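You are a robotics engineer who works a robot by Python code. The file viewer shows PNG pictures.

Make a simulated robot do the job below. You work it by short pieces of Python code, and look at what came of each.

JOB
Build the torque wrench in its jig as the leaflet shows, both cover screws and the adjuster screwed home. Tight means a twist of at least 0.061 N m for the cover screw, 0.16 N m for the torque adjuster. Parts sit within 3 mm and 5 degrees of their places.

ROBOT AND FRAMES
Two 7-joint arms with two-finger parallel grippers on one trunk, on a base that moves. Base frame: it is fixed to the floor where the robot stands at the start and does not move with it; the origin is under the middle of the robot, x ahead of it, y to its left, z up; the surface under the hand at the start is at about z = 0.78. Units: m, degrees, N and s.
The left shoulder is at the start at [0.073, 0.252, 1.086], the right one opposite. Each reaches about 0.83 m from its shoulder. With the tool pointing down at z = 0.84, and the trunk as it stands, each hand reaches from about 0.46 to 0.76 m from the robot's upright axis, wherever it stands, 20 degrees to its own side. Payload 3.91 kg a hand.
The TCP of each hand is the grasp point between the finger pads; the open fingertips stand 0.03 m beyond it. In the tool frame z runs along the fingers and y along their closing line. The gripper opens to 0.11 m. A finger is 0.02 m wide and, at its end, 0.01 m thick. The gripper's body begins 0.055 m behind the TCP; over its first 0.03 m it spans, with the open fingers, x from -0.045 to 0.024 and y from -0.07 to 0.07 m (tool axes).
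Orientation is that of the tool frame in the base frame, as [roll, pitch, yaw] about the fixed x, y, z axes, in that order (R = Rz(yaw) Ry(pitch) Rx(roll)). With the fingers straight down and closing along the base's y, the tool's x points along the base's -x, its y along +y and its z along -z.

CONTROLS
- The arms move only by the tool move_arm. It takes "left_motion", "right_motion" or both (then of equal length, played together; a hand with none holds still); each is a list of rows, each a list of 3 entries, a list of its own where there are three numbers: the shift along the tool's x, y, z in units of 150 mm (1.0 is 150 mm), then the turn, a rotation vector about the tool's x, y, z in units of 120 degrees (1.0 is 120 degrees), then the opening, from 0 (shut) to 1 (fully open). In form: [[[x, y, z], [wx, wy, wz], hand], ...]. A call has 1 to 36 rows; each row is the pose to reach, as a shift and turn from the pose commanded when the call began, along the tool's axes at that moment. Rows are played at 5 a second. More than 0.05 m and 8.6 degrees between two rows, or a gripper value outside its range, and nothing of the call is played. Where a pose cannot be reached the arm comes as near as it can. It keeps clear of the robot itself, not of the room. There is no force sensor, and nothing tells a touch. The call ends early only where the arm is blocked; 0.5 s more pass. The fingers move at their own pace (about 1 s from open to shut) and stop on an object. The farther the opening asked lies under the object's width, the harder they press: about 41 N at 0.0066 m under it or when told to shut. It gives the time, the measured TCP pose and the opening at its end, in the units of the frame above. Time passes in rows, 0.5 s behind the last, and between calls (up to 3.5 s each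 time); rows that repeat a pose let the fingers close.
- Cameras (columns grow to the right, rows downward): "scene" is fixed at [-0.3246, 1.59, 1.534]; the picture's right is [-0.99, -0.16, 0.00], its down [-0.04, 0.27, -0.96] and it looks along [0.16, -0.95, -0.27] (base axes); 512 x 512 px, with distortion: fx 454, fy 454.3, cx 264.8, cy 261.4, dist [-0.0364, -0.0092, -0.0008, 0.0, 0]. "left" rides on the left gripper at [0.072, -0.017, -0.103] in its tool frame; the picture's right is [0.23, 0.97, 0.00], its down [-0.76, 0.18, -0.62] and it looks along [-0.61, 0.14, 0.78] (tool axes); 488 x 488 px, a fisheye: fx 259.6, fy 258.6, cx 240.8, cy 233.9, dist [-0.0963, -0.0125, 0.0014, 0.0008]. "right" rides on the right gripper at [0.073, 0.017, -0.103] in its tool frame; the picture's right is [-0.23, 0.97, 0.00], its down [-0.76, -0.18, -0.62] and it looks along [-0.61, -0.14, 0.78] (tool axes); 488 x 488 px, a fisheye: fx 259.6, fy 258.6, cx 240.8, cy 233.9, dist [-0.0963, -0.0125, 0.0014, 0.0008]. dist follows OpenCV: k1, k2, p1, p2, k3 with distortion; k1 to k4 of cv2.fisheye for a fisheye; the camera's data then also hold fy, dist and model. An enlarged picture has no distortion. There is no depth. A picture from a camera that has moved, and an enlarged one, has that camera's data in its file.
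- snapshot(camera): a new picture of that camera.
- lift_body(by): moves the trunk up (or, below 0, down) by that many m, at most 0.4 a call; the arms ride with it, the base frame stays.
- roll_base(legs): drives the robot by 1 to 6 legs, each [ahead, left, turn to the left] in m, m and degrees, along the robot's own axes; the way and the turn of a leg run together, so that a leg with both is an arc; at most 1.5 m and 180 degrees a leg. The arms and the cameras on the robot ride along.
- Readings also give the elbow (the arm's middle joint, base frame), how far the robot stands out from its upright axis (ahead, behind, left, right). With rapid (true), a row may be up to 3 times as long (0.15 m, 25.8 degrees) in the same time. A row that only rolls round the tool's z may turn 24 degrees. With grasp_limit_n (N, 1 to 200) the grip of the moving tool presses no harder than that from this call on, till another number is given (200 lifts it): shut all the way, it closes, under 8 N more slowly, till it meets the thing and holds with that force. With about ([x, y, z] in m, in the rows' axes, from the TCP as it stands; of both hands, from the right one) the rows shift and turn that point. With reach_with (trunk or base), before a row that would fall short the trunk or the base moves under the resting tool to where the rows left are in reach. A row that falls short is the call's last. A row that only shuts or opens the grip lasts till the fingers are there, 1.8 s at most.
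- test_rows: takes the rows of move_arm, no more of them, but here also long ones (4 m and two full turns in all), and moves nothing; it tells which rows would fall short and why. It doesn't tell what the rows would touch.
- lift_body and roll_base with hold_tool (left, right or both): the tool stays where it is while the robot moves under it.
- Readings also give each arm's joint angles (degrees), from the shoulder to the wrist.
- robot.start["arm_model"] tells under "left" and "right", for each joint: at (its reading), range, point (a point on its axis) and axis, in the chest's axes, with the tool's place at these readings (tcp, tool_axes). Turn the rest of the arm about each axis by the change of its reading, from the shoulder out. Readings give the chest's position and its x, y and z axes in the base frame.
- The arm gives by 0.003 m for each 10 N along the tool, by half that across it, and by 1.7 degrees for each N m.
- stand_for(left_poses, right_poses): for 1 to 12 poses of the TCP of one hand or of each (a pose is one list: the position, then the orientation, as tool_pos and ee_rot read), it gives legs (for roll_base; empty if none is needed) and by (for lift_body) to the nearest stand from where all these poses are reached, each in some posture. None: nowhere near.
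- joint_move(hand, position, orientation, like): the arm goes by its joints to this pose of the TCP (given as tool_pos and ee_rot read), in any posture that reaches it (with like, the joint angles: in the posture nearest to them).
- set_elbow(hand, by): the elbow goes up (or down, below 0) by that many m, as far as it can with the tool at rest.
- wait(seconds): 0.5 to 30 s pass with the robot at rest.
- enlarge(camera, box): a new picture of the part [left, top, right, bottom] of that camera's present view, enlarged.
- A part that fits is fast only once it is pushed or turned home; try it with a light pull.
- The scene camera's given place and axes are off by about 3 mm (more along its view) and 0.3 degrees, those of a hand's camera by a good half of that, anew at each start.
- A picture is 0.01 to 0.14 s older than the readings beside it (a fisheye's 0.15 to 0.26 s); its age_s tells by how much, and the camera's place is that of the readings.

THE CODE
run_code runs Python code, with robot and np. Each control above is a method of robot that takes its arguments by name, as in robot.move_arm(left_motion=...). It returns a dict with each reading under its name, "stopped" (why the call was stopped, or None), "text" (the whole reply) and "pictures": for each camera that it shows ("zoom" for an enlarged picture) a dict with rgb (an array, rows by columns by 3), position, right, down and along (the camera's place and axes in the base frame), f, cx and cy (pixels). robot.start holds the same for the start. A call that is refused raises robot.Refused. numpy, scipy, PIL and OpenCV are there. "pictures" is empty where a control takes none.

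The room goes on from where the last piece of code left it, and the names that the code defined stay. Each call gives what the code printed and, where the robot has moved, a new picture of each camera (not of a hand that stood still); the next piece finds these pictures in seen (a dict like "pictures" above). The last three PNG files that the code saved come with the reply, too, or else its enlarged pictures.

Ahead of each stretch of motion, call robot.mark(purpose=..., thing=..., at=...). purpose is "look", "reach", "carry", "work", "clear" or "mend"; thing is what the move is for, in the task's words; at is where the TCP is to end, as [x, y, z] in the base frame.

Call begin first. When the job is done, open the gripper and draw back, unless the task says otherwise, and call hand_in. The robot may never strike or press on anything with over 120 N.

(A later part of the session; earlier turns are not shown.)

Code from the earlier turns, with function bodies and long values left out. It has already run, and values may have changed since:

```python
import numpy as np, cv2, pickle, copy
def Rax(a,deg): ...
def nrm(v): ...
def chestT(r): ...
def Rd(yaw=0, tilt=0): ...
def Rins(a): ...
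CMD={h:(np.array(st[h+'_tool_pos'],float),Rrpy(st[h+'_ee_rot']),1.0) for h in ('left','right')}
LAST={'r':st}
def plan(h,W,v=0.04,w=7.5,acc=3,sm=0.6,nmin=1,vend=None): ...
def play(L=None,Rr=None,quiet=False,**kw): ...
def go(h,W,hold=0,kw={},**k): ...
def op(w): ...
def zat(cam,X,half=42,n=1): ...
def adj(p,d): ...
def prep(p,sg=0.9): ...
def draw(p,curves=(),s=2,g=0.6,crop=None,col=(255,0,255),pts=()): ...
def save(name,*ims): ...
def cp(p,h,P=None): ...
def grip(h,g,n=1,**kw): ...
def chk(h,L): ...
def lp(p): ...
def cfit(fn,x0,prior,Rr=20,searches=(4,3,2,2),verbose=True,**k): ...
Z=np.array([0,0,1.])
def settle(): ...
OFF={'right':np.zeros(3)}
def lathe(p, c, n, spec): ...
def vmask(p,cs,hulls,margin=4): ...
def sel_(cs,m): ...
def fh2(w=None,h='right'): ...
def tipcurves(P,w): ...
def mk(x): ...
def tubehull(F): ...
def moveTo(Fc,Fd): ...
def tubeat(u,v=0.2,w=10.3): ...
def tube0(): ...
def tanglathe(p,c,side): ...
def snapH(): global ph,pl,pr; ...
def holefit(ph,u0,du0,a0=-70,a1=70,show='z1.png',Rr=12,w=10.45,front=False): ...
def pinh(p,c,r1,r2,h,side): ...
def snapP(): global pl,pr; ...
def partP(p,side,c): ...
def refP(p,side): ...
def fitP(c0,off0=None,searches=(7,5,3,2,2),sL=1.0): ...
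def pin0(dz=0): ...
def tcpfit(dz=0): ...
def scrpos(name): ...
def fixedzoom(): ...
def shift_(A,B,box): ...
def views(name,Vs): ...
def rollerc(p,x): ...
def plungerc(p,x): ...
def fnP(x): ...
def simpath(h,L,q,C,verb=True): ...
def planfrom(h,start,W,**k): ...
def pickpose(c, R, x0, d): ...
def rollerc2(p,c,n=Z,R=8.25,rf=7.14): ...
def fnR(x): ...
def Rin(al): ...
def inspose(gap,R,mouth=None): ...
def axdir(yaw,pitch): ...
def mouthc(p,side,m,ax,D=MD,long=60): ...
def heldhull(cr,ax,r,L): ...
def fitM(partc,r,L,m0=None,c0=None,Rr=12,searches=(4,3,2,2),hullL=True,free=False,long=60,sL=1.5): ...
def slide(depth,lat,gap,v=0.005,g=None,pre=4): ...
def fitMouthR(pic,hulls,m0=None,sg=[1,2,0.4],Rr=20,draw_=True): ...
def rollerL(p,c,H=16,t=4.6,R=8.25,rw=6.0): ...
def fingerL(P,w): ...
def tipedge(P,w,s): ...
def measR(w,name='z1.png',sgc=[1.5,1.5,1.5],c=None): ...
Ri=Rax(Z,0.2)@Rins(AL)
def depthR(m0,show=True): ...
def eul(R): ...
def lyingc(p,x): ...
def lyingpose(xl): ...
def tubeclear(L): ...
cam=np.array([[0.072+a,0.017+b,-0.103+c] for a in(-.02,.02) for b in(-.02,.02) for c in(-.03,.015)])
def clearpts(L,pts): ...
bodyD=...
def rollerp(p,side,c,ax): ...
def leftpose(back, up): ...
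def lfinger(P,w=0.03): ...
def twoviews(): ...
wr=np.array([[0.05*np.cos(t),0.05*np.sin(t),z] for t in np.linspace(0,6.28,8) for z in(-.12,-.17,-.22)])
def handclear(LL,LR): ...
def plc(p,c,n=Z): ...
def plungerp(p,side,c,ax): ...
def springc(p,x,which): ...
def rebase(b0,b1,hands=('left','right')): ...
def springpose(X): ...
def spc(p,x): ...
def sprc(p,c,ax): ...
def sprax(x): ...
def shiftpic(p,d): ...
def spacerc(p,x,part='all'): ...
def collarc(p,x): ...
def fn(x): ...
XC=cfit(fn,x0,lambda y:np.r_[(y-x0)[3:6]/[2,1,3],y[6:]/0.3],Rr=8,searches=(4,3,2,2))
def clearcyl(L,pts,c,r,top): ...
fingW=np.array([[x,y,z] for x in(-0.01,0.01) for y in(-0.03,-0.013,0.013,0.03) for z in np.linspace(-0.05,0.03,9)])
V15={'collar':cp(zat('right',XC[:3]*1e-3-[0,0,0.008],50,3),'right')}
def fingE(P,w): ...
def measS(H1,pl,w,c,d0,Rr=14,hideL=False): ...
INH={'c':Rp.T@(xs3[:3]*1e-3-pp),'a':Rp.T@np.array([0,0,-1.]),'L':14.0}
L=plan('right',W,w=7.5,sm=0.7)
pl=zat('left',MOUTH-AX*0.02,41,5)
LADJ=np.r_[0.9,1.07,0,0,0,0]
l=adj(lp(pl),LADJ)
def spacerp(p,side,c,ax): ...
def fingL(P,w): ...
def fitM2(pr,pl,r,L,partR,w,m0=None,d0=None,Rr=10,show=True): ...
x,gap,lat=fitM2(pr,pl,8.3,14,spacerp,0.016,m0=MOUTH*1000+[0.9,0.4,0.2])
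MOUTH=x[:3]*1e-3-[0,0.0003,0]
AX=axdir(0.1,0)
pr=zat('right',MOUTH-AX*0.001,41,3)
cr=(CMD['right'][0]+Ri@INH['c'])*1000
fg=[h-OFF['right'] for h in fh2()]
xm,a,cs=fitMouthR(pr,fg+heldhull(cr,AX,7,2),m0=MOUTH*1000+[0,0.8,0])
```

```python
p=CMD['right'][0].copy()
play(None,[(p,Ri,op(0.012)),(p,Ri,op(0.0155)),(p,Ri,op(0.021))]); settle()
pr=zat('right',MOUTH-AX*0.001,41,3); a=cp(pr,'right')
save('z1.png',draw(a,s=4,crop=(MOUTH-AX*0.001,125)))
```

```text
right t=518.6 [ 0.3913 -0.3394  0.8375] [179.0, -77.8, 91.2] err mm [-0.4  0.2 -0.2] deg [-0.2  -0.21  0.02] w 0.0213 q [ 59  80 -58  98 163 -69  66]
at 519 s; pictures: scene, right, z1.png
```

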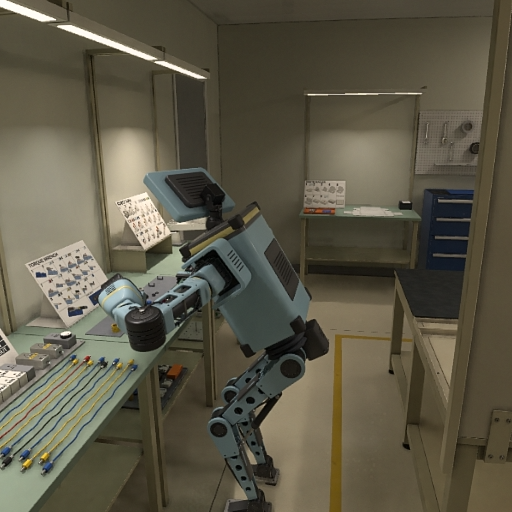

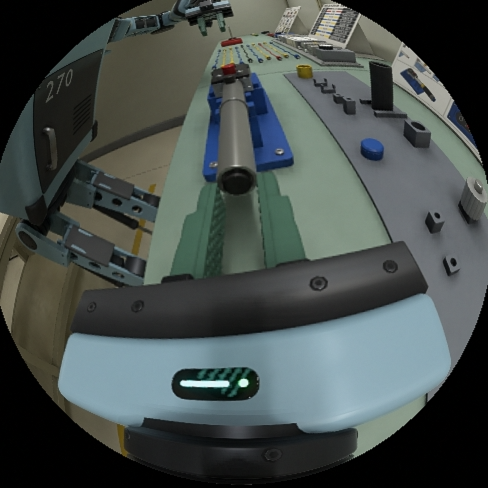

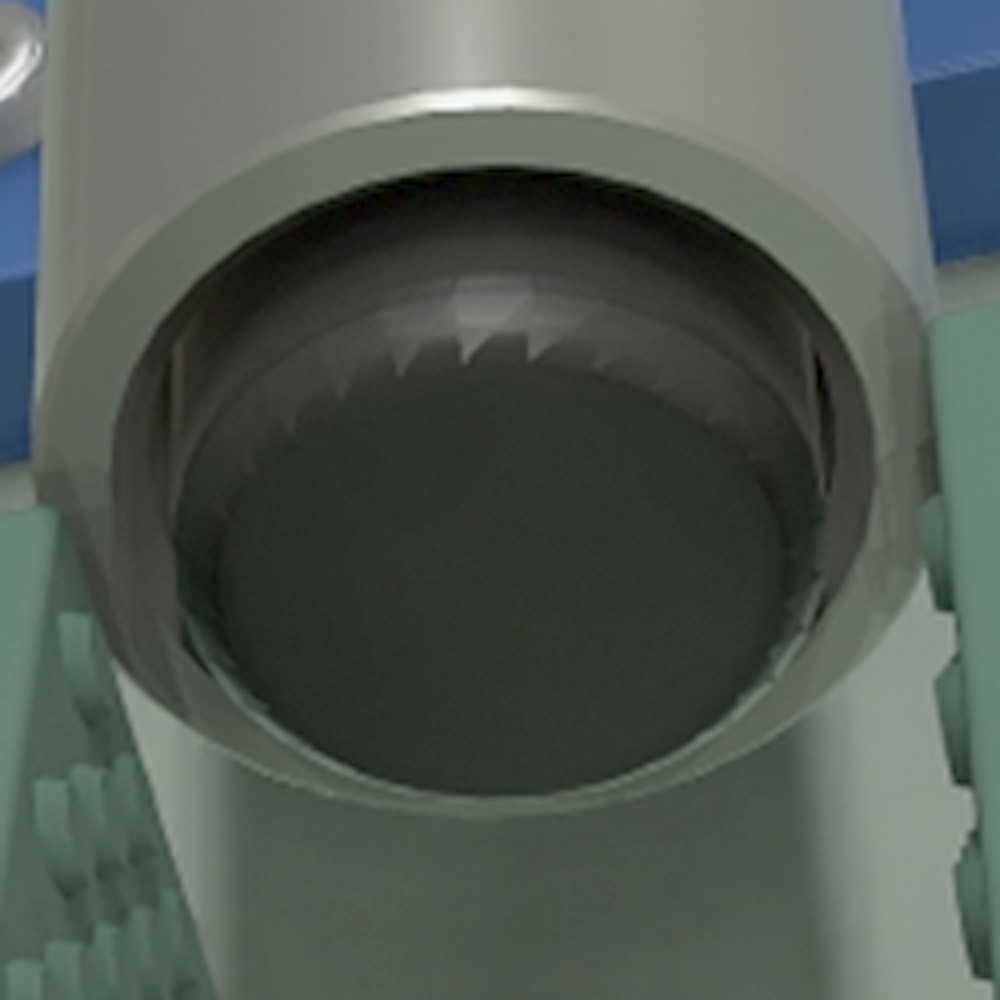

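```python
R45=Rax(Z,0.1)@Rins(45); wq=0.024; CN=np.array([0.010,-(wq/2+0.005),0.030])
MOUTH=np.array([0.3915,-0.3094,0.8393])
def cornerpose(depth): return MOUTH+AX*depth*1e-3-R45@CN
W=[(p-AX*0.011,Ri,op(wq),0.006),(cornerpose(-10),R45,op(wq)),(cornerpose(-7),R45,op(wq),0.004)]
L=plan('right',W,w=6,sm=0.3); print(chk('right',L),[round(((q+R@[0.01,0,0.03]-MOUTH)@AX)*1000,1) for q,R,g in L])
robot.mark(purpose='work',thing='black spacer',at=cornerpose(7).tolist())
play(None,L); settle()
pr=zat('right',MOUTH-AX*0.004,44,3); pl=zat('left',MOUTH-AX*0.01,41,5)
a=cp(pr,'right'); l=adj(lp(pl),LADJ)
save('z1.png',draw(a,mouthc(a,'right',MOUTH*1000,AX),s=2),draw(l,mouthc(l,'left',MOUTH*1000,AX)+tipcurves(CMD['right'],wq),s=8,crop=(MOUTH-AX*0.01,60)))
```

```text
every row is in reach [np.float64(0.3), np.float64(-2.4), np.float64(-6.8), np.float64(-9.4), np.float64(-8.9), np.float64(-8.6), np.float64(-8.6), np.float64(-8.9), np.float64(-9.5), np.float64(-9.1), np.float64(-7.6), np.float64(-7.0)]
right t=521.9 [ 0.4077 -0.3434  0.8514] [179.8, -45.0, 90.1] err mm [-0.9  1.3 -2. ] deg [ 0.   -0.14 -0.14] w 0.0241 q [ 71  84 -54 111 125 -63 101]
at 522 s; pictures: scene, right, z1.png
```

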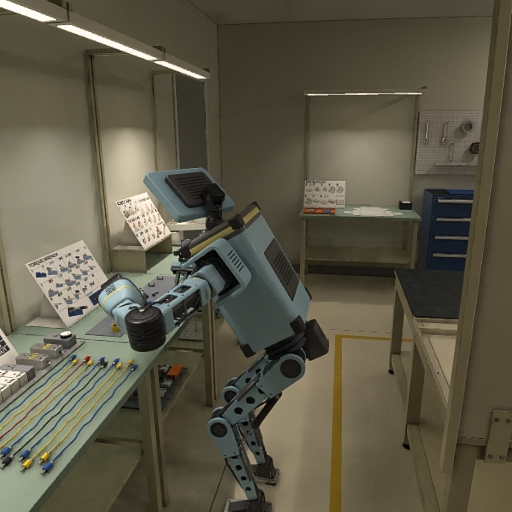

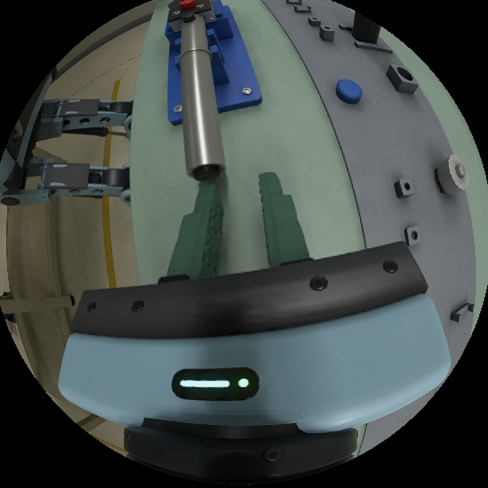

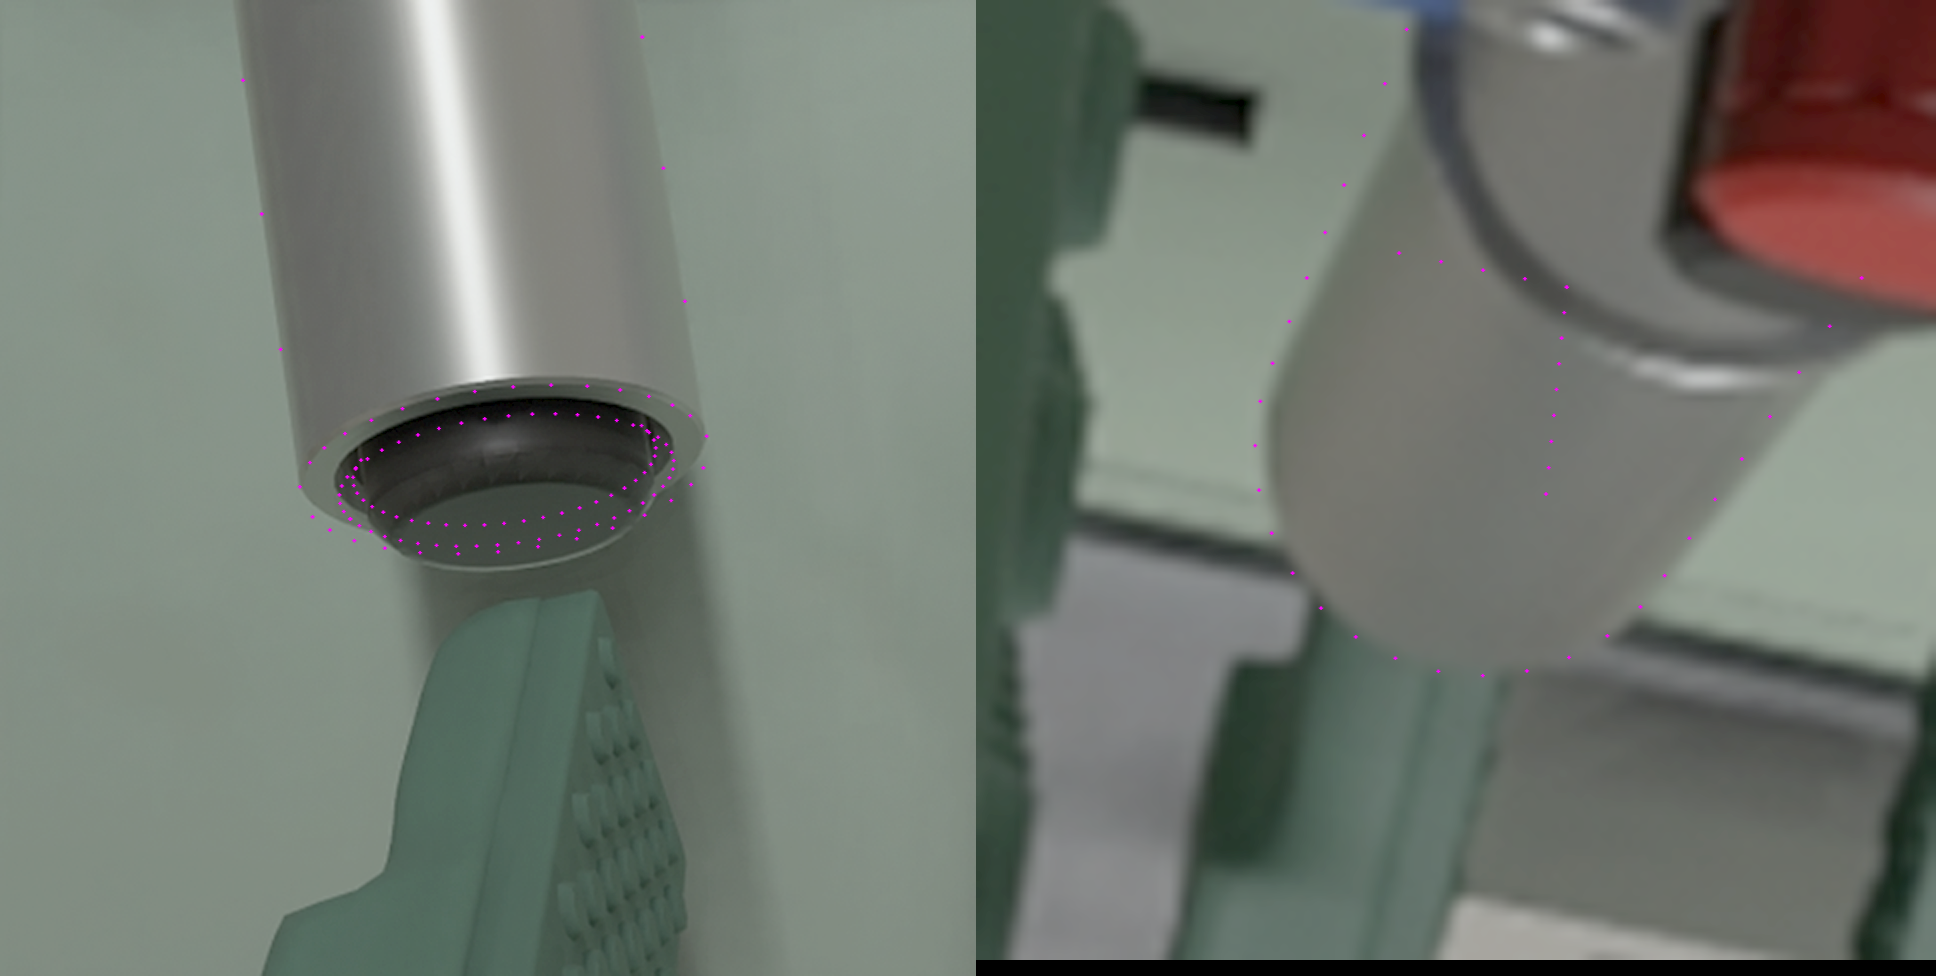

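```python
MOUTH=MOUTH+[-0.0003,0.0007,0]
go('right',[(cornerpose(3),R45,op(wq),0.004),(cornerpose(7.2),R45,op(wq),0.002)],sm=0.2); settle()
pr=zat('right',MOUTH,44,3); pl=zat('left',MOUTH-AX*0.01,41,5)
a=cp(pr,'right'); l=adj(lp(pl),LADJ)
save('z1.png',draw(a,mouthc(a,'right',MOUTH*1000,AX),s=2),draw(l,mouthc(l,'left',MOUTH*1000,AX),s=8,crop=(MOUTH-AX*0.01,60)))
```

```text
right t=524.1 [ 0.4078 -0.3303  0.8518] [179.9, -45.1, 90.2] err mm [-0.4 -0.5 -1.6] deg [ 0.1  -0.07  0.03] w 0.0241 q [ 71  83 -54 113 124 -62 104]
at 525 s; pictures: scene, right, z1.png
```

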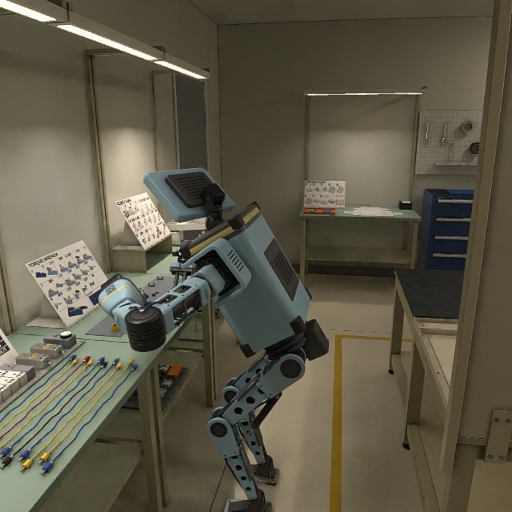

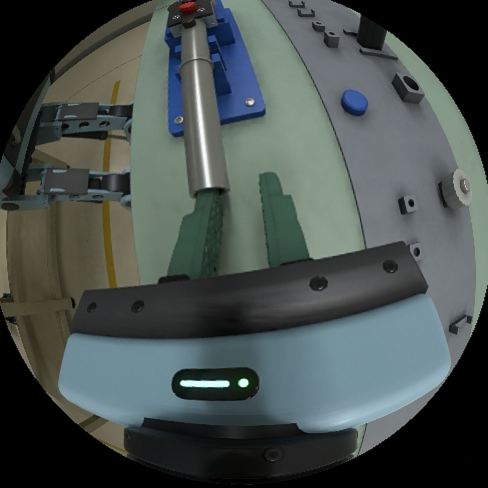

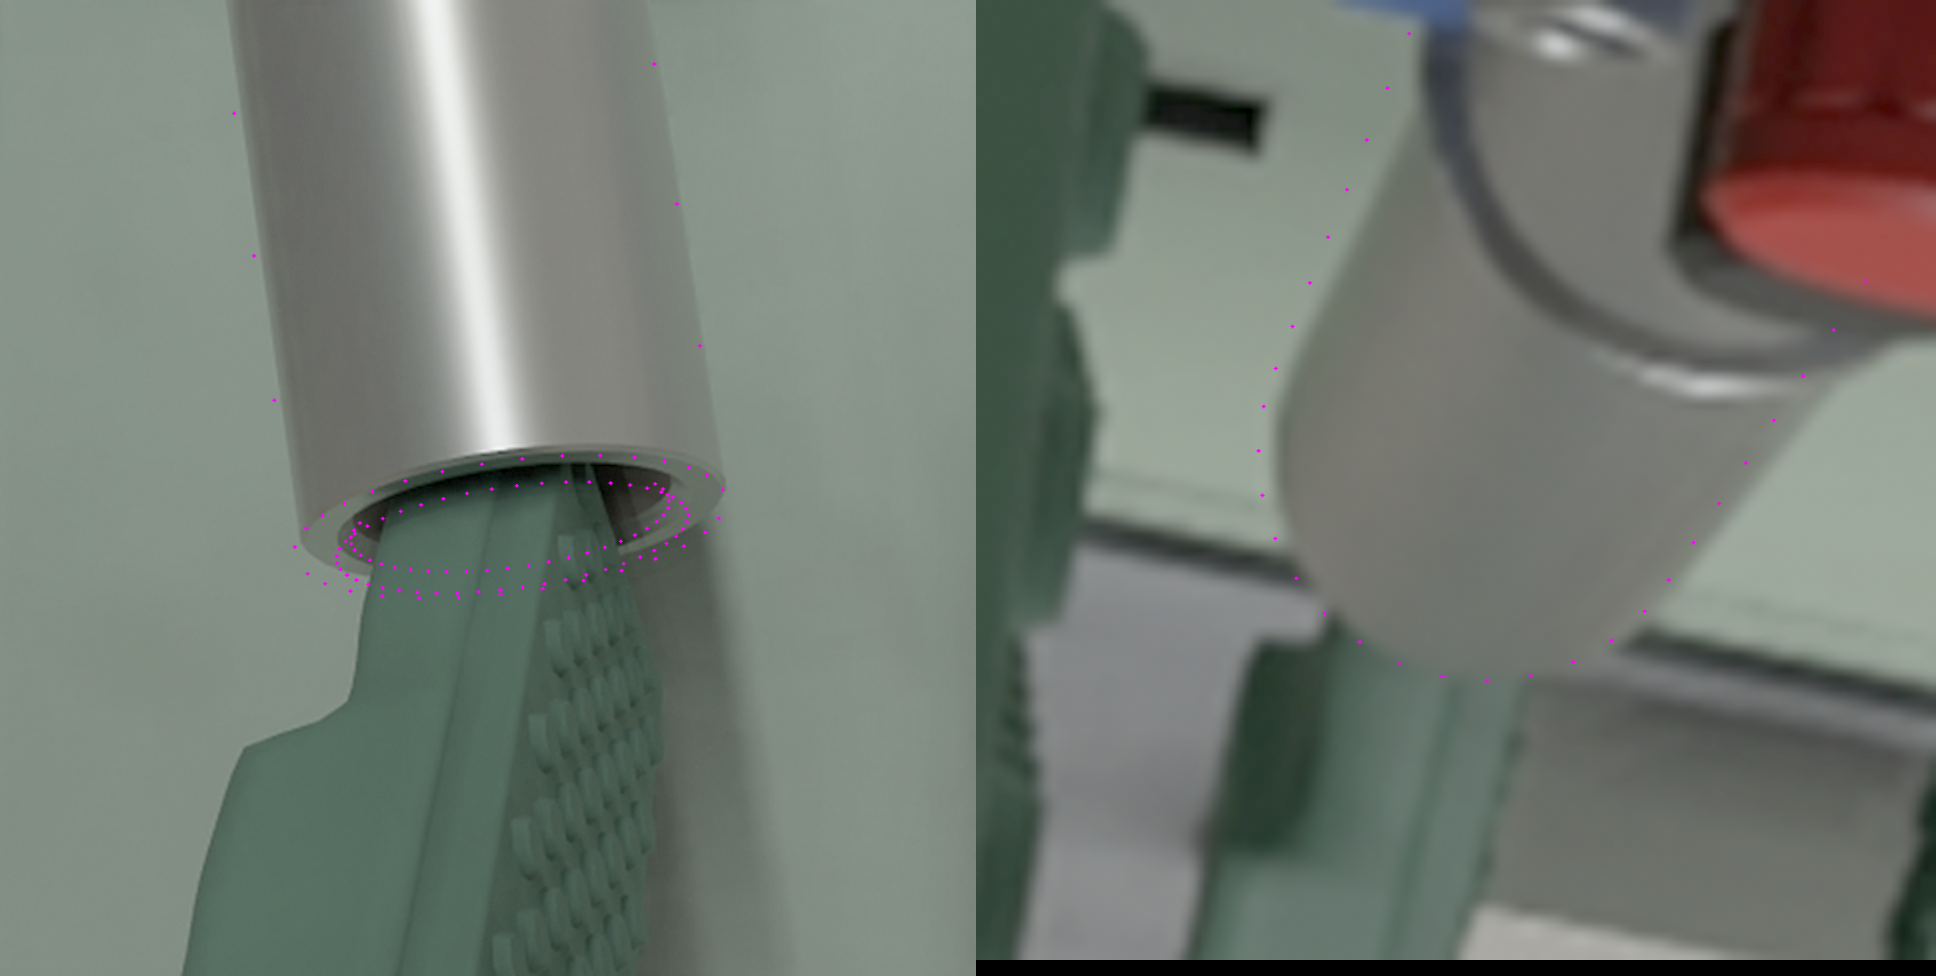

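```python
go('right',[(cornerpose(8.5),R45,op(wq),0.002)]); settle()
pr=zat('right',MOUTH,44,3); a=cp(pr,'right')
fg=[h-OFF['right'] for h in fh2()]
m0=MOUTH*1000+[0.3,1,0]; cs0=lambda m:lathe(a,m,-AX,[('sil',1.5,11.93,25),('near',0,9.8,75),('near',0,11.4,75)]); M=vmask(a,cs0(m0),[],1)
fn=lambda x:[(a,sel_(cs0(x),M))]; xm=cfit(fn,m0,lambda y:(y-m0)/[1,2,.5],Rr=14,searches=(3,2)); print('corner depth',((CMD['right'][0]+R45@CN)*1000-xm)@AX)
save('z1.png',draw(a,fn(xm)[0][1],s=4,crop=(MOUTH,120)))
# collar from the two right-camera views
A=V15['collar']; c0=XC[:3]+[0.4,1.2,-0.7]
def collarR(p,x):
    c=x[:3];R,ri,H,rc=x[3:7]
    return lathe(p,c,Z,[('full',0,rc,32),('far',rc-ri,ri,80),('near',rc-ri,ri,60),('far',0.3,R-0.1,80),('sil',2,R,H-1),('near',H-0.3,R,70)])
x0=np.r_[c0,15.5,12.35,26,13.3]; fn=lambda x:[(A,collarR(A,x))]
XC2=cfit(fn,x0,lambda y:(y-x0)/[2,2,0.4,.5,.5,.5,.5],Rr=14,searches=(4,3,2))
save('z2.png',draw(A,fn(XC2)[0][1],s=2))
```

```text
right t=525.1 [ 0.4077 -0.3282  0.8526] [179.8, -45.1, 90.0] err mm [-0.5  0.3 -0.8] deg [ 0.1  -0.14 -0.24] w 0.0241 q [ 71  82 -54 112 124 -62 104]
shifts [array([-7., -1.])]
fit [ 390.67 -307.38  839.  ] 
 sd [0.15 0.16 0.45] medres 0.12
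corner depth 7.176563356258795
shifts [array([-1.,  0.])]
fit [529.39  72.2  810.5   15.46  12.33  25.96  13.34] 
 sd [0.1  0.21 0.39 0.07 0.05 0.23 0.05] medres 0.02
at 526 s; pictures: scene, z1.png, z2.png
```

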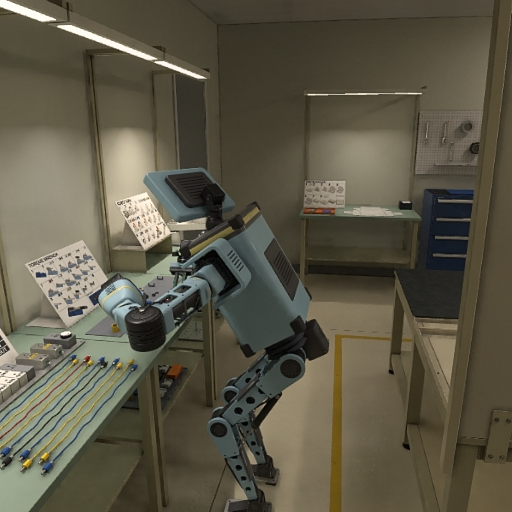

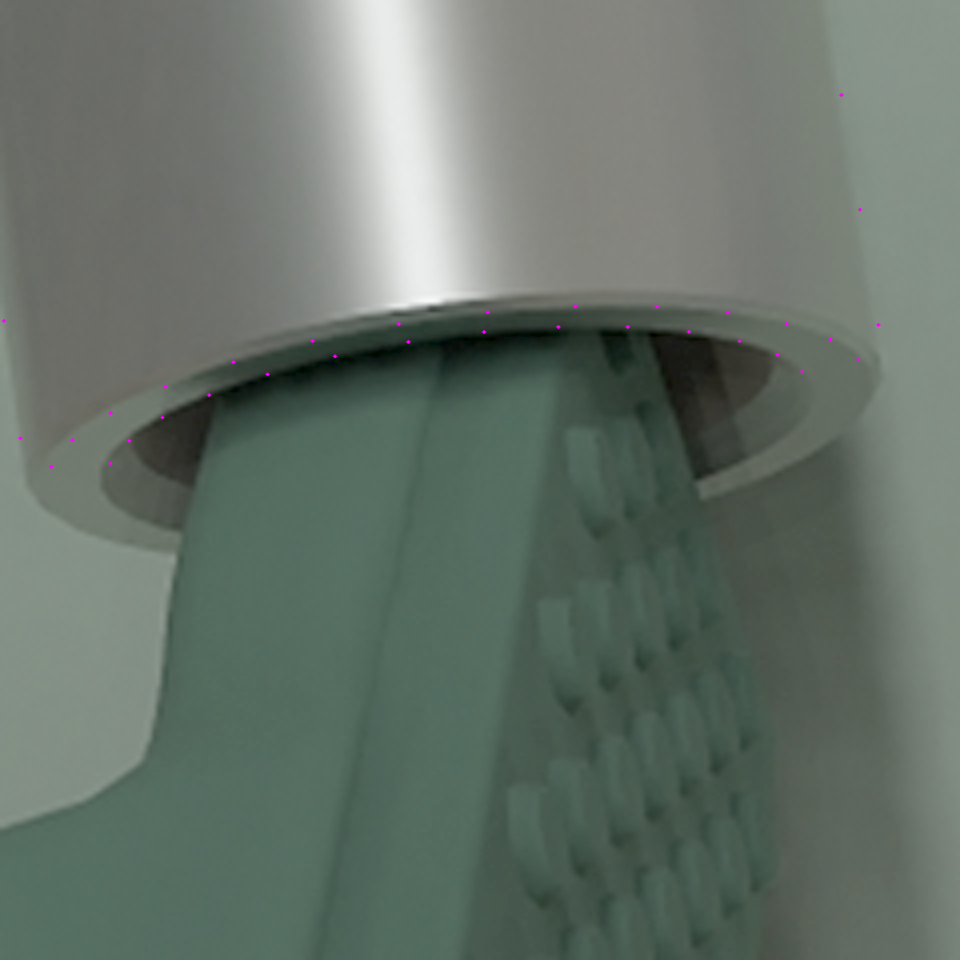

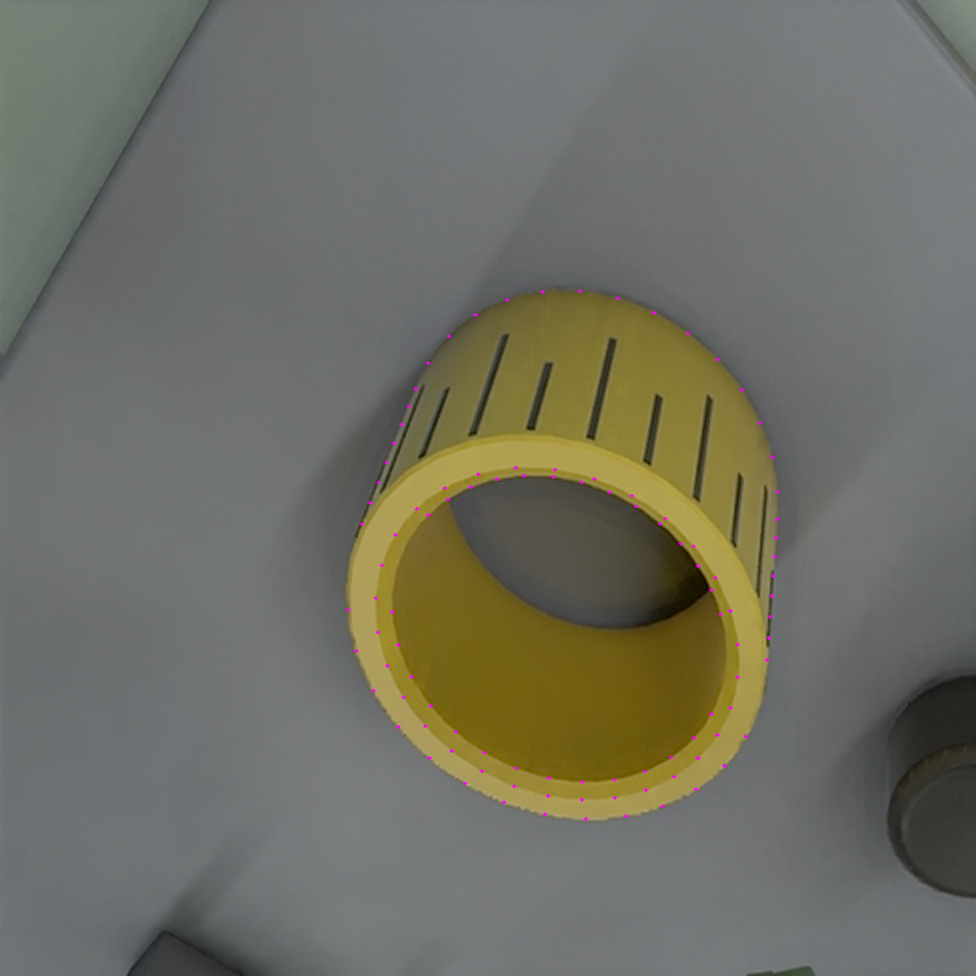

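```python
AC=40; Rp=Rd(10,AC); pp=pickpose(XC2[:3]*1e-3,Rp,-1,12); p=CMD['right'][0].copy()
W=[(p-AX*0.022,R45,op(wq),0.01),(p+[0.03,-0.025,0.055],Rax([1,0,0],-15)@R45,op(0.03)),(np.array([0.48,-0.12,0.94]),Rd(-5,15),op(0.042)),(pp+[-0.01,-0.02,0.075],Rp,op(0.044)),(pp+[0,0,0.028],Rp,op(0.044),0.02)]
L=plan('right',W,w=8,sm=0.6); L2=planfrom('right',L[-1],[(pp,Rp,op(0.042),0.01)]); LL=L+L2; print(len(L),chk('right',LL),handclear([CMD['left']],LL).min())
fingW2=np.array([[x,y,z] for x in(-0.01,0.01) for y in(-0.039,-0.022,0.022,0.039) for z in np.linspace(-0.05,0.03,9)]); allR=np.r_[cam,bodyD,fingW2,wr]
print('sleeve',clearcyl(LL,allR,[0.601,-0.114],0.019,0.867),'head',clearcyl(LL,allR,[0.391,-0.09],0.03,0.868),clearcyl(LL,allR,[0.391,-0.05],0.03,0.857),'lowest',(pp+np.r_[cam,bodyD]@Rp.T)[:,2].min(),clearpts(L,np.r_[cam,bodyD,fingW]))
simpath('right',LL,np.array(LAST['r']['right_joint angles']),chestT(LAST['r']))
```

```text
26 every row is in reach 45.0
sleeve 82 head 67 42 lowest 0.8291095574926641 [  0.   0.   6.  14.  27.  39.  39.  39.  44.  47.  51.  56.  62.  69.  76.  84.  92.  97. 101.  97.  75.  53.  34.  19.  10.   7.]
  q [108.   5. -98. 100.  35. -83.  92.] minmargin 25 maxerr 0.0000 elbow [ 0.398 -0.258  1.009] wrist [0.389 0.047 0.966] sum|dq| [83. 79. 60. 27. 90. 36. 57.]
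at 526 s; pictures: scene
```

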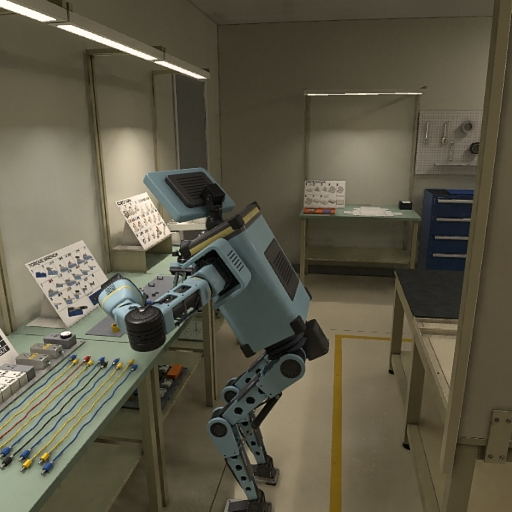

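```python
import inspect
print(pp,L[-1][0],L[0][0],L[1][0],L[2][0])
robot.mark(purpose='reach',thing='scale collar',at=[float(x) for x in pp])
r=play(None,L); settle()
a=cp(zat('right',XC2[:3]*1e-3,60),'right'); b=lp(zat('left',MOUTH,42))
print(XC2)
save('a.png',draw(a,[],s=1),draw(b,[],s=1))
```

```text
[0.5096 0.0687 0.8208] [0.5096 0.0687 0.8488] [ 0.4082 -0.3301  0.8534] [ 0.4083 -0.3351  0.8535] [ 0.4088 -0.343   0.8545]
right t=531.1 [0.5103 0.0697 0.849 ] [-179.9, 40.0, -170.3] err mm [0.7 1.  0.2] deg [-0.08 -0.01 -0.36] w 0.0441 q [108   5 -94 102  37 -86  90]
[529.3919  72.2008 810.4956  15.4644  12.3316  25.9597  13.3371]
at 532 s; pictures: scene, right, a.png
```

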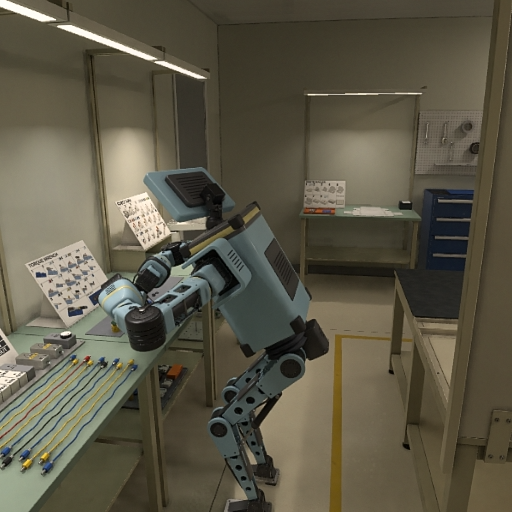

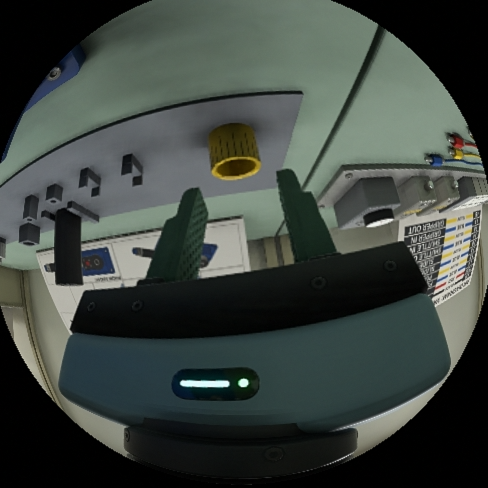

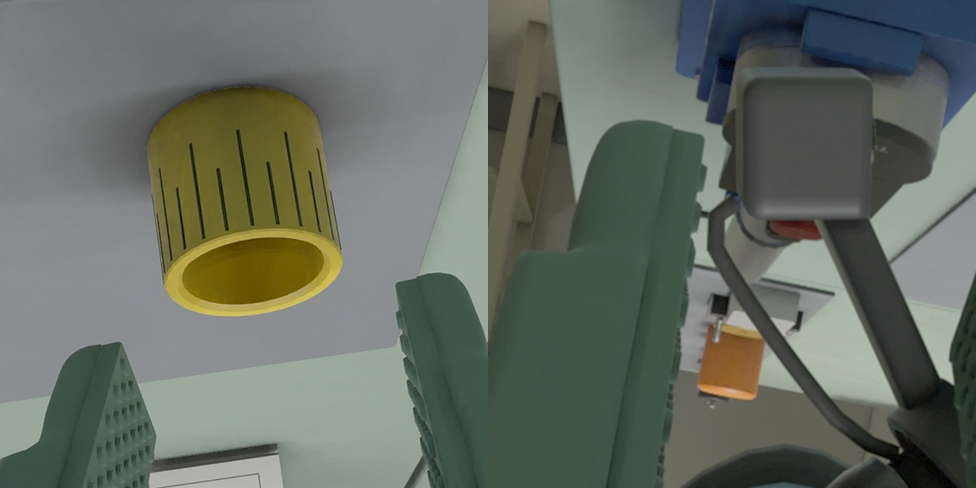

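```python
save('a.png',draw(a,collarR(a,np.r_[XC2[:3]*1e-3,XC2[3:]]) if False else collarR(a,XC2),s=2))
```

```text
at 532 s; pictures: a.png
```

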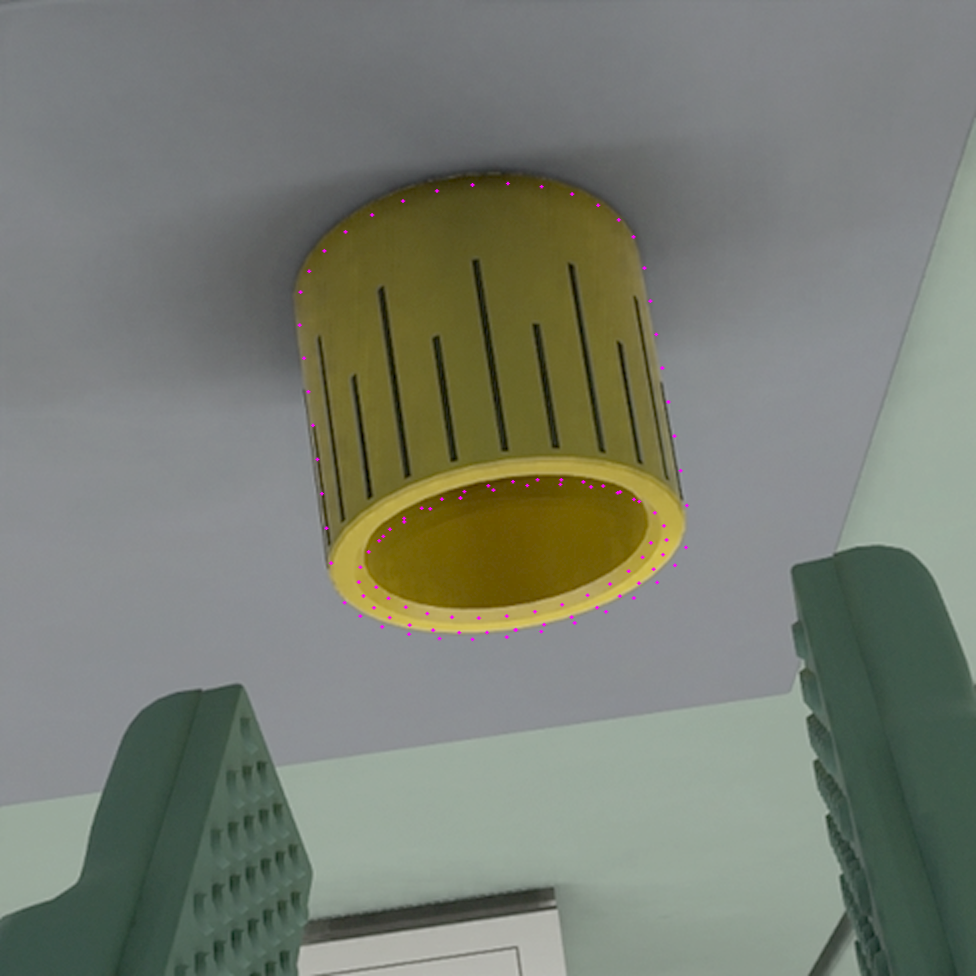

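```python
fn=lambda x:[(a,collarR(a,np.r_[x,XC2[3:]]))]
x=cfit(fn,XC2[:3],lambda y:(y-XC2[:3])/3)
save('a.png',draw(a,fn(x)[0][1],s=2)); XC3=np.r_[x,XC2[3:]]
```

```text
shifts [array([-2., -4.])]
fit [529.45  71.93 809.58] 
 sd [0.23 0.04 0.13] medres 0.08
at 532 s; pictures: a.png
```

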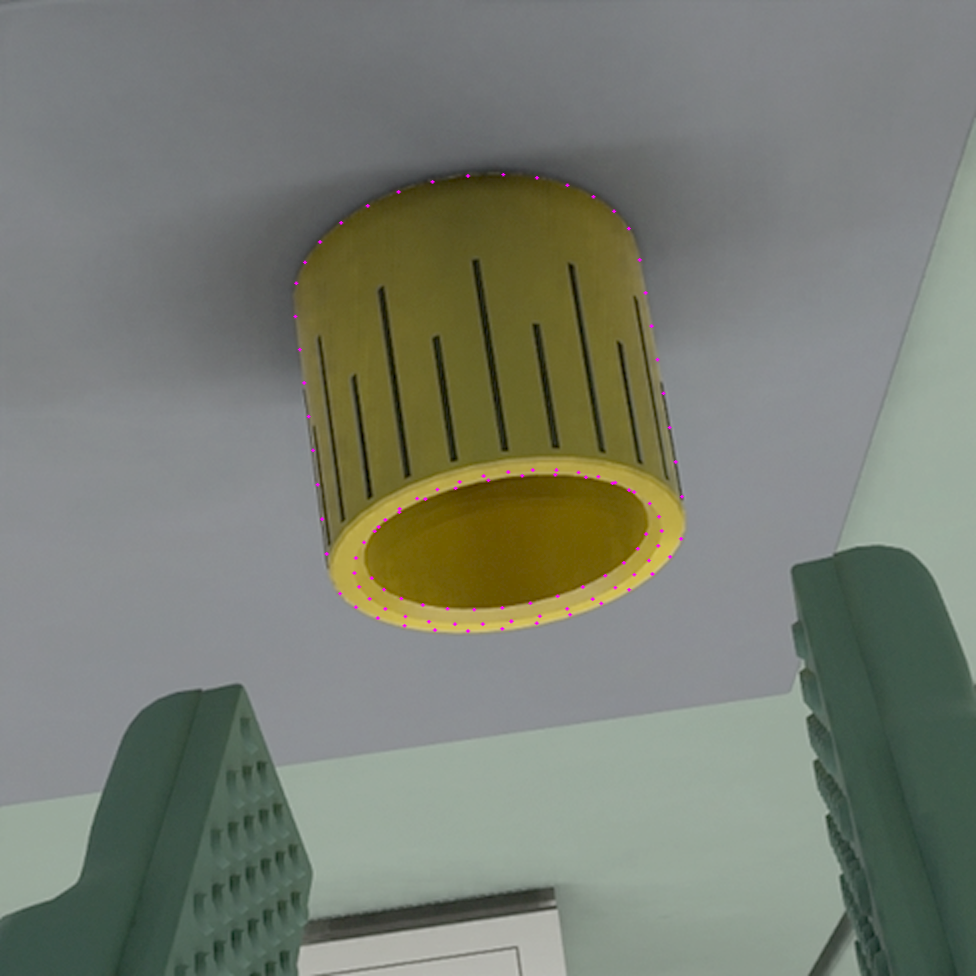

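```python
pp=pickpose(XC3[:3]*1e-3,Rp,-1,12)
robot.mark(purpose='reach',thing='scale collar',at=[float(x) for x in pp])
go('right',[(pp,Rp,op(0.039),0.012)]); 
grip('right',0.0,grasp_limit_n=20); settle()
a=cp(zat('right',XC3[:3]*1e-3,60),'right')
fg=[h-OFF['right'] for h in fh2()]
Mk=vmask(a,collarR(a,XC3),fg,3)
fn=lambda x:[(a,sel_(collarR(a,np.r_[x,XC2[3:]]),Mk))]
x=cfit(fn,XC3[:3],lambda y:(y-XC3[:3])/2,Rr=8)
save('a.png',draw(a,fn(x)[0][1],s=2))
print((Rp.T@(x-pp*1000)).round(2))
```

```text
right t=533.3 [0.5101 0.0664 0.819 ] [-179.9, 40.0, -169.8] err mm [ 0.4 -2.  -0.9] deg [-0.08 -0.01  0.14] w 0.0403 q [106   5 -97 100  34 -84  91]
right t=534.1 [0.5101 0.0664 0.8189] [-179.9, 40.0, -169.8] err mm [ 0.4 -2.  -1. ] deg [-0.08 -0.01  0.14] w 0.0295 q [106   5 -97 100  34 -84  91]
shifts [array([1., 8.])]
fit [529.62  71.93 810.79] 
 sd [0.26 0.06 0.08] medres 0.12
[-9.63 -0.03 19.99]
at 535 s; pictures: scene, right, a.png
```

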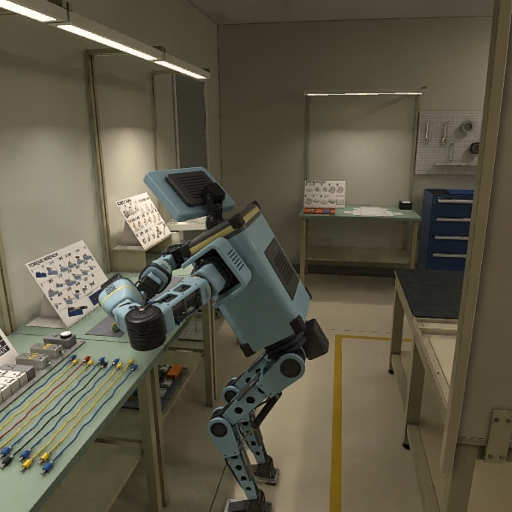

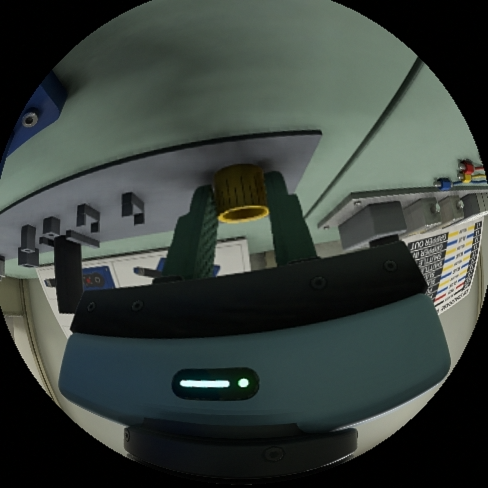

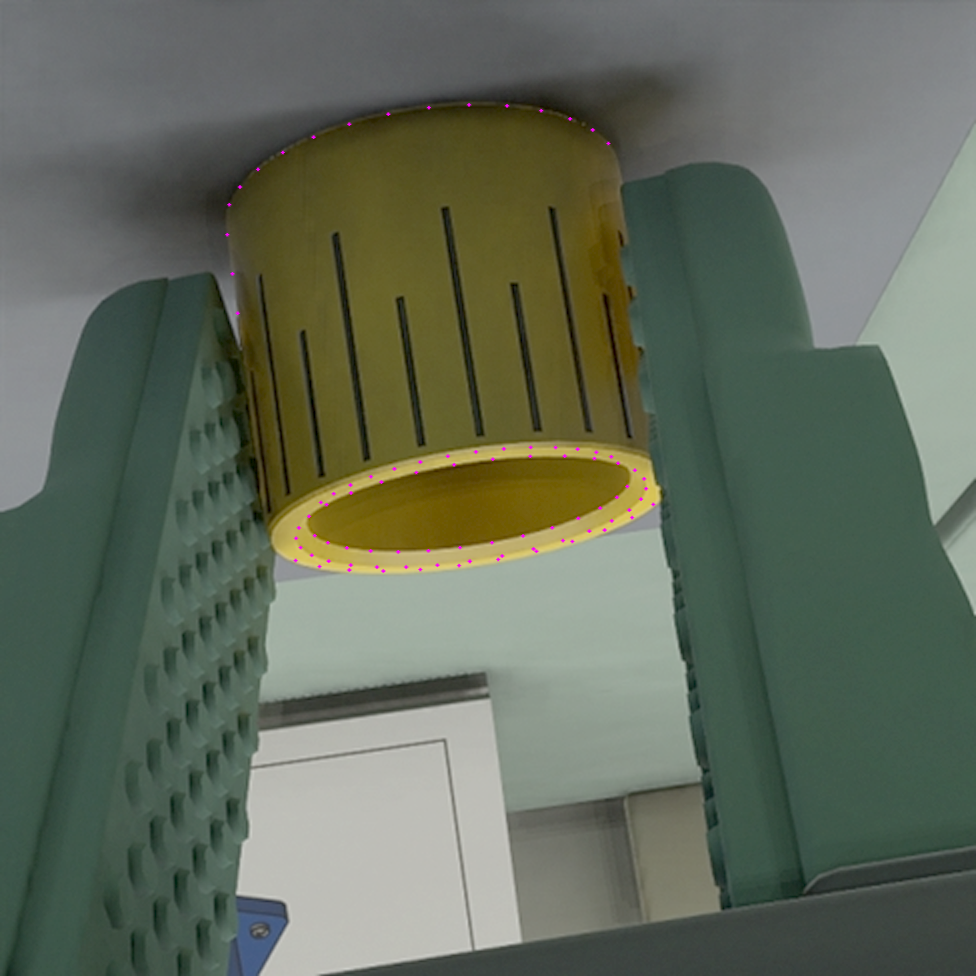

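```python
INH={'c':Rp.T@(x*1e-3-pp),'a':Rp.T@np.array([0,0,-1.]),'L':26.0}; print(INH)
Lold=L
for p,R,g in Lold[::2]: print(p.round(3),R[:,2].round(2),R[:,0].round(2))
Rc=Rax(Z,.1)@Rins(40); pe=inspose(8,Rc); print(pe,Rc@INH['a'],AX)
def partpts(r,Lm,n=12):
    a=INH['a']; e1=nrm(np.cross(a,[0,1,0])); e2=np.cross(a,e1); t=np.linspace(0,2*np.pi,n,endpoint=False)
    return np.concatenate([INH['c']+a*s*1e-3+r*1e-3*(np.outer(np.cos(t),e1)+np.outer(np.sin(t),e2)) for s in np.linspace(0,Lm,max(2,int(Lm/15)+1))])
```

```text
{'c': array([-0.0096, -0.    ,  0.02  ]), 'a': array([0.6428, 0.    , 0.766 ]), 'L': 26.0}
[ 0.408 -0.33   0.853] [-0.    0.71 -0.71] [-0.    0.71  0.71]
[ 0.409 -0.343  0.854] [-0.    0.7  -0.71] [-0.    0.71  0.7 ]
[ 0.428 -0.351  0.89 ] [-0.    0.57 -0.82] [-0.01  0.82  0.57]
[ 0.443 -0.326  0.912] [-0.02  0.43 -0.9 ] [-0.18  0.89  0.43]
[ 0.45  -0.287  0.917] [-0.02  0.33 -0.94] [-0.42  0.85  0.31]
[ 0.457 -0.247  0.923] [ 0.01  0.23 -0.97] [-0.64  0.75  0.17]
[ 0.464 -0.208  0.928] [ 0.07  0.13 -0.99] [-0.8   0.59  0.02]
[ 0.471 -0.168  0.933] [ 0.14  0.05 -0.99] [-0.92  0.38 -0.11]
[ 0.478 -0.128  0.938] [ 0.24 -0.01 -0.97] [-0.96  0.15 -0.24]
[ 0.487 -0.061  0.925] [ 0.4   0.01 -0.92] [-0.92  0.   -0.4 ]
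[0.496 0.015 0.904] [ 0.57  0.08 -0.82] [-0.81 -0.09 -0.57]
[0.504 0.057 0.876] [ 0.63  0.11 -0.77] [-0.75 -0.13 -0.64]
[0.509 0.067 0.852] [ 0.63  0.11 -0.77] [-0.75 -0.13 -0.64]
[ 0.3913 -0.3518  0.8595] [-0.0017  1.      0.    ] [-0.0017  1.      0.    ]
at 535 s; pictures: none, as the robot has not moved
```

```python
pe=inspose(9,Rc)
W=[(pp+[0,0,0.02],Rp,None,0.025),(np.array([0.500,0.04,0.895]),Rd(8,38),None),(Lold[16][0],Lold[16][1],None),(np.array([0.432,-0.345,0.915]),Lold[6][1],None),(pe+[0.002,-0.018,0.012],Rc,None,0.025),(pe,Rc,None,0.01)]
L=plan('right',W,w=8)
print(len(L),chk('right',L))
PP=partpts(15.5,26)
print('part-tube',clearpts(L,PP)); print('hand-tube',clearpts(L,allR)); print('left',handclear([CMD['left']],L))
print('sleeve',clearcyl(L,np.r_[allR,PP],[0.601,-0.114],0.019,0.866),'lowest',min((p+np.r_[allR]@R.T)[:,2].min() for p,R,g in L))
print(np.array([p for p,R,g in L])[-8:].round(4))
```

```text
26 every row is in reach
part-tube [114. 111. 108. 101.  97.  92.  89.  88.  85.  79.  72.  66.  60.  54.  49.  43.  39.  34.  31.  25.  23.  24.  21.  14.  11.  10.]
hand-tube [  0.   0.  23.  55.  80. 101.  96.  92.  85.  76.  68.  60.  53.  47.  43.  39.  36.  39.  40.  36.  33.  34.  30.  24.  20.  19.]
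left [ 61.  58.  50.  66.  97. 131. 167. 203. 233. 257. 281. 299. 319. 340. 363. 388. 415. 442. 468. 491. 512. 529. 531. 525. 521. 519.]
sleeve 82 lowest 0.7948020482112994
[[ 0.4287 -0.3442  0.9109]
 [ 0.4185 -0.3539  0.8998]
 [ 0.4073 -0.3614  0.8873]
 [ 0.3975 -0.3667  0.8756]
 [ 0.393  -0.3642  0.8677]
 [ 0.3919 -0.3581  0.8631]
 [ 0.3915 -0.3541  0.8604]
 [ 0.3913 -0.3528  0.8595]]
at 535 s; pictures: scene
```

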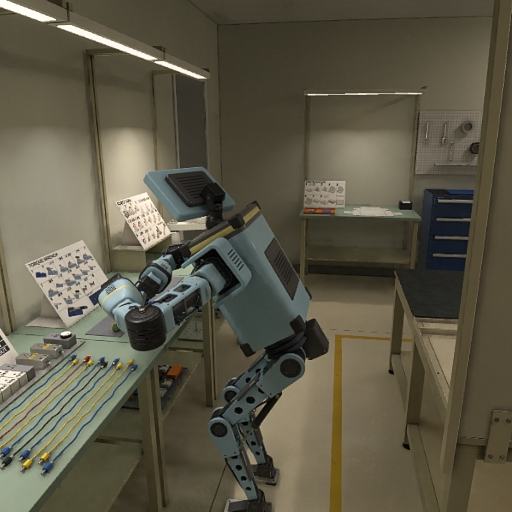

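```python
robot.mark(purpose='carry',thing='scale collar',at=[float(v) for v in inspose(-107.5,Rc)])
play(None,L); settle()
pr=zat('right',MOUTH,60); pl=zat('left',MOUTH,42)
a=cp(pr,'right'); l=adj(lp(pl),LADJ)
P=CMD['right'][:2]; c0=(P[0]+P[1]@INH['c'])*1000; ax=P[1]@INH['a']
def collarH(p,side,c,ax):
    R,ri,H,rc=XC2[3:7]
    return lathe(p,c,-ax,[('full',0,rc,32),('far',rc-ri,ri,80),('far',0.3,R-0.1,80),('sil',2,R,H-1),('near',H-0.3,R,70)])
save('a.png',draw(a,mouthc(a,'right',MOUTH*1000,AX)+collarH(a,'right',c0,ax),s=2),draw(l,mouthc(l,'left',MOUTH*1000,AX)+collarH(l,'left',c0,ax),s=6,crop=(MOUTH-AX*0.01,80)))
```

```text
right t=540.0 [ 0.3919 -0.3532  0.86  ] [179.6, -49.8, 90.5] err mm [ 0.6 -0.4  0.5] deg [-0.2  -0.26  0.09] w 0.0295 q [ 78  88 -65 111 135 -62  92]
at 541 s; pictures: scene, right, a.png
```

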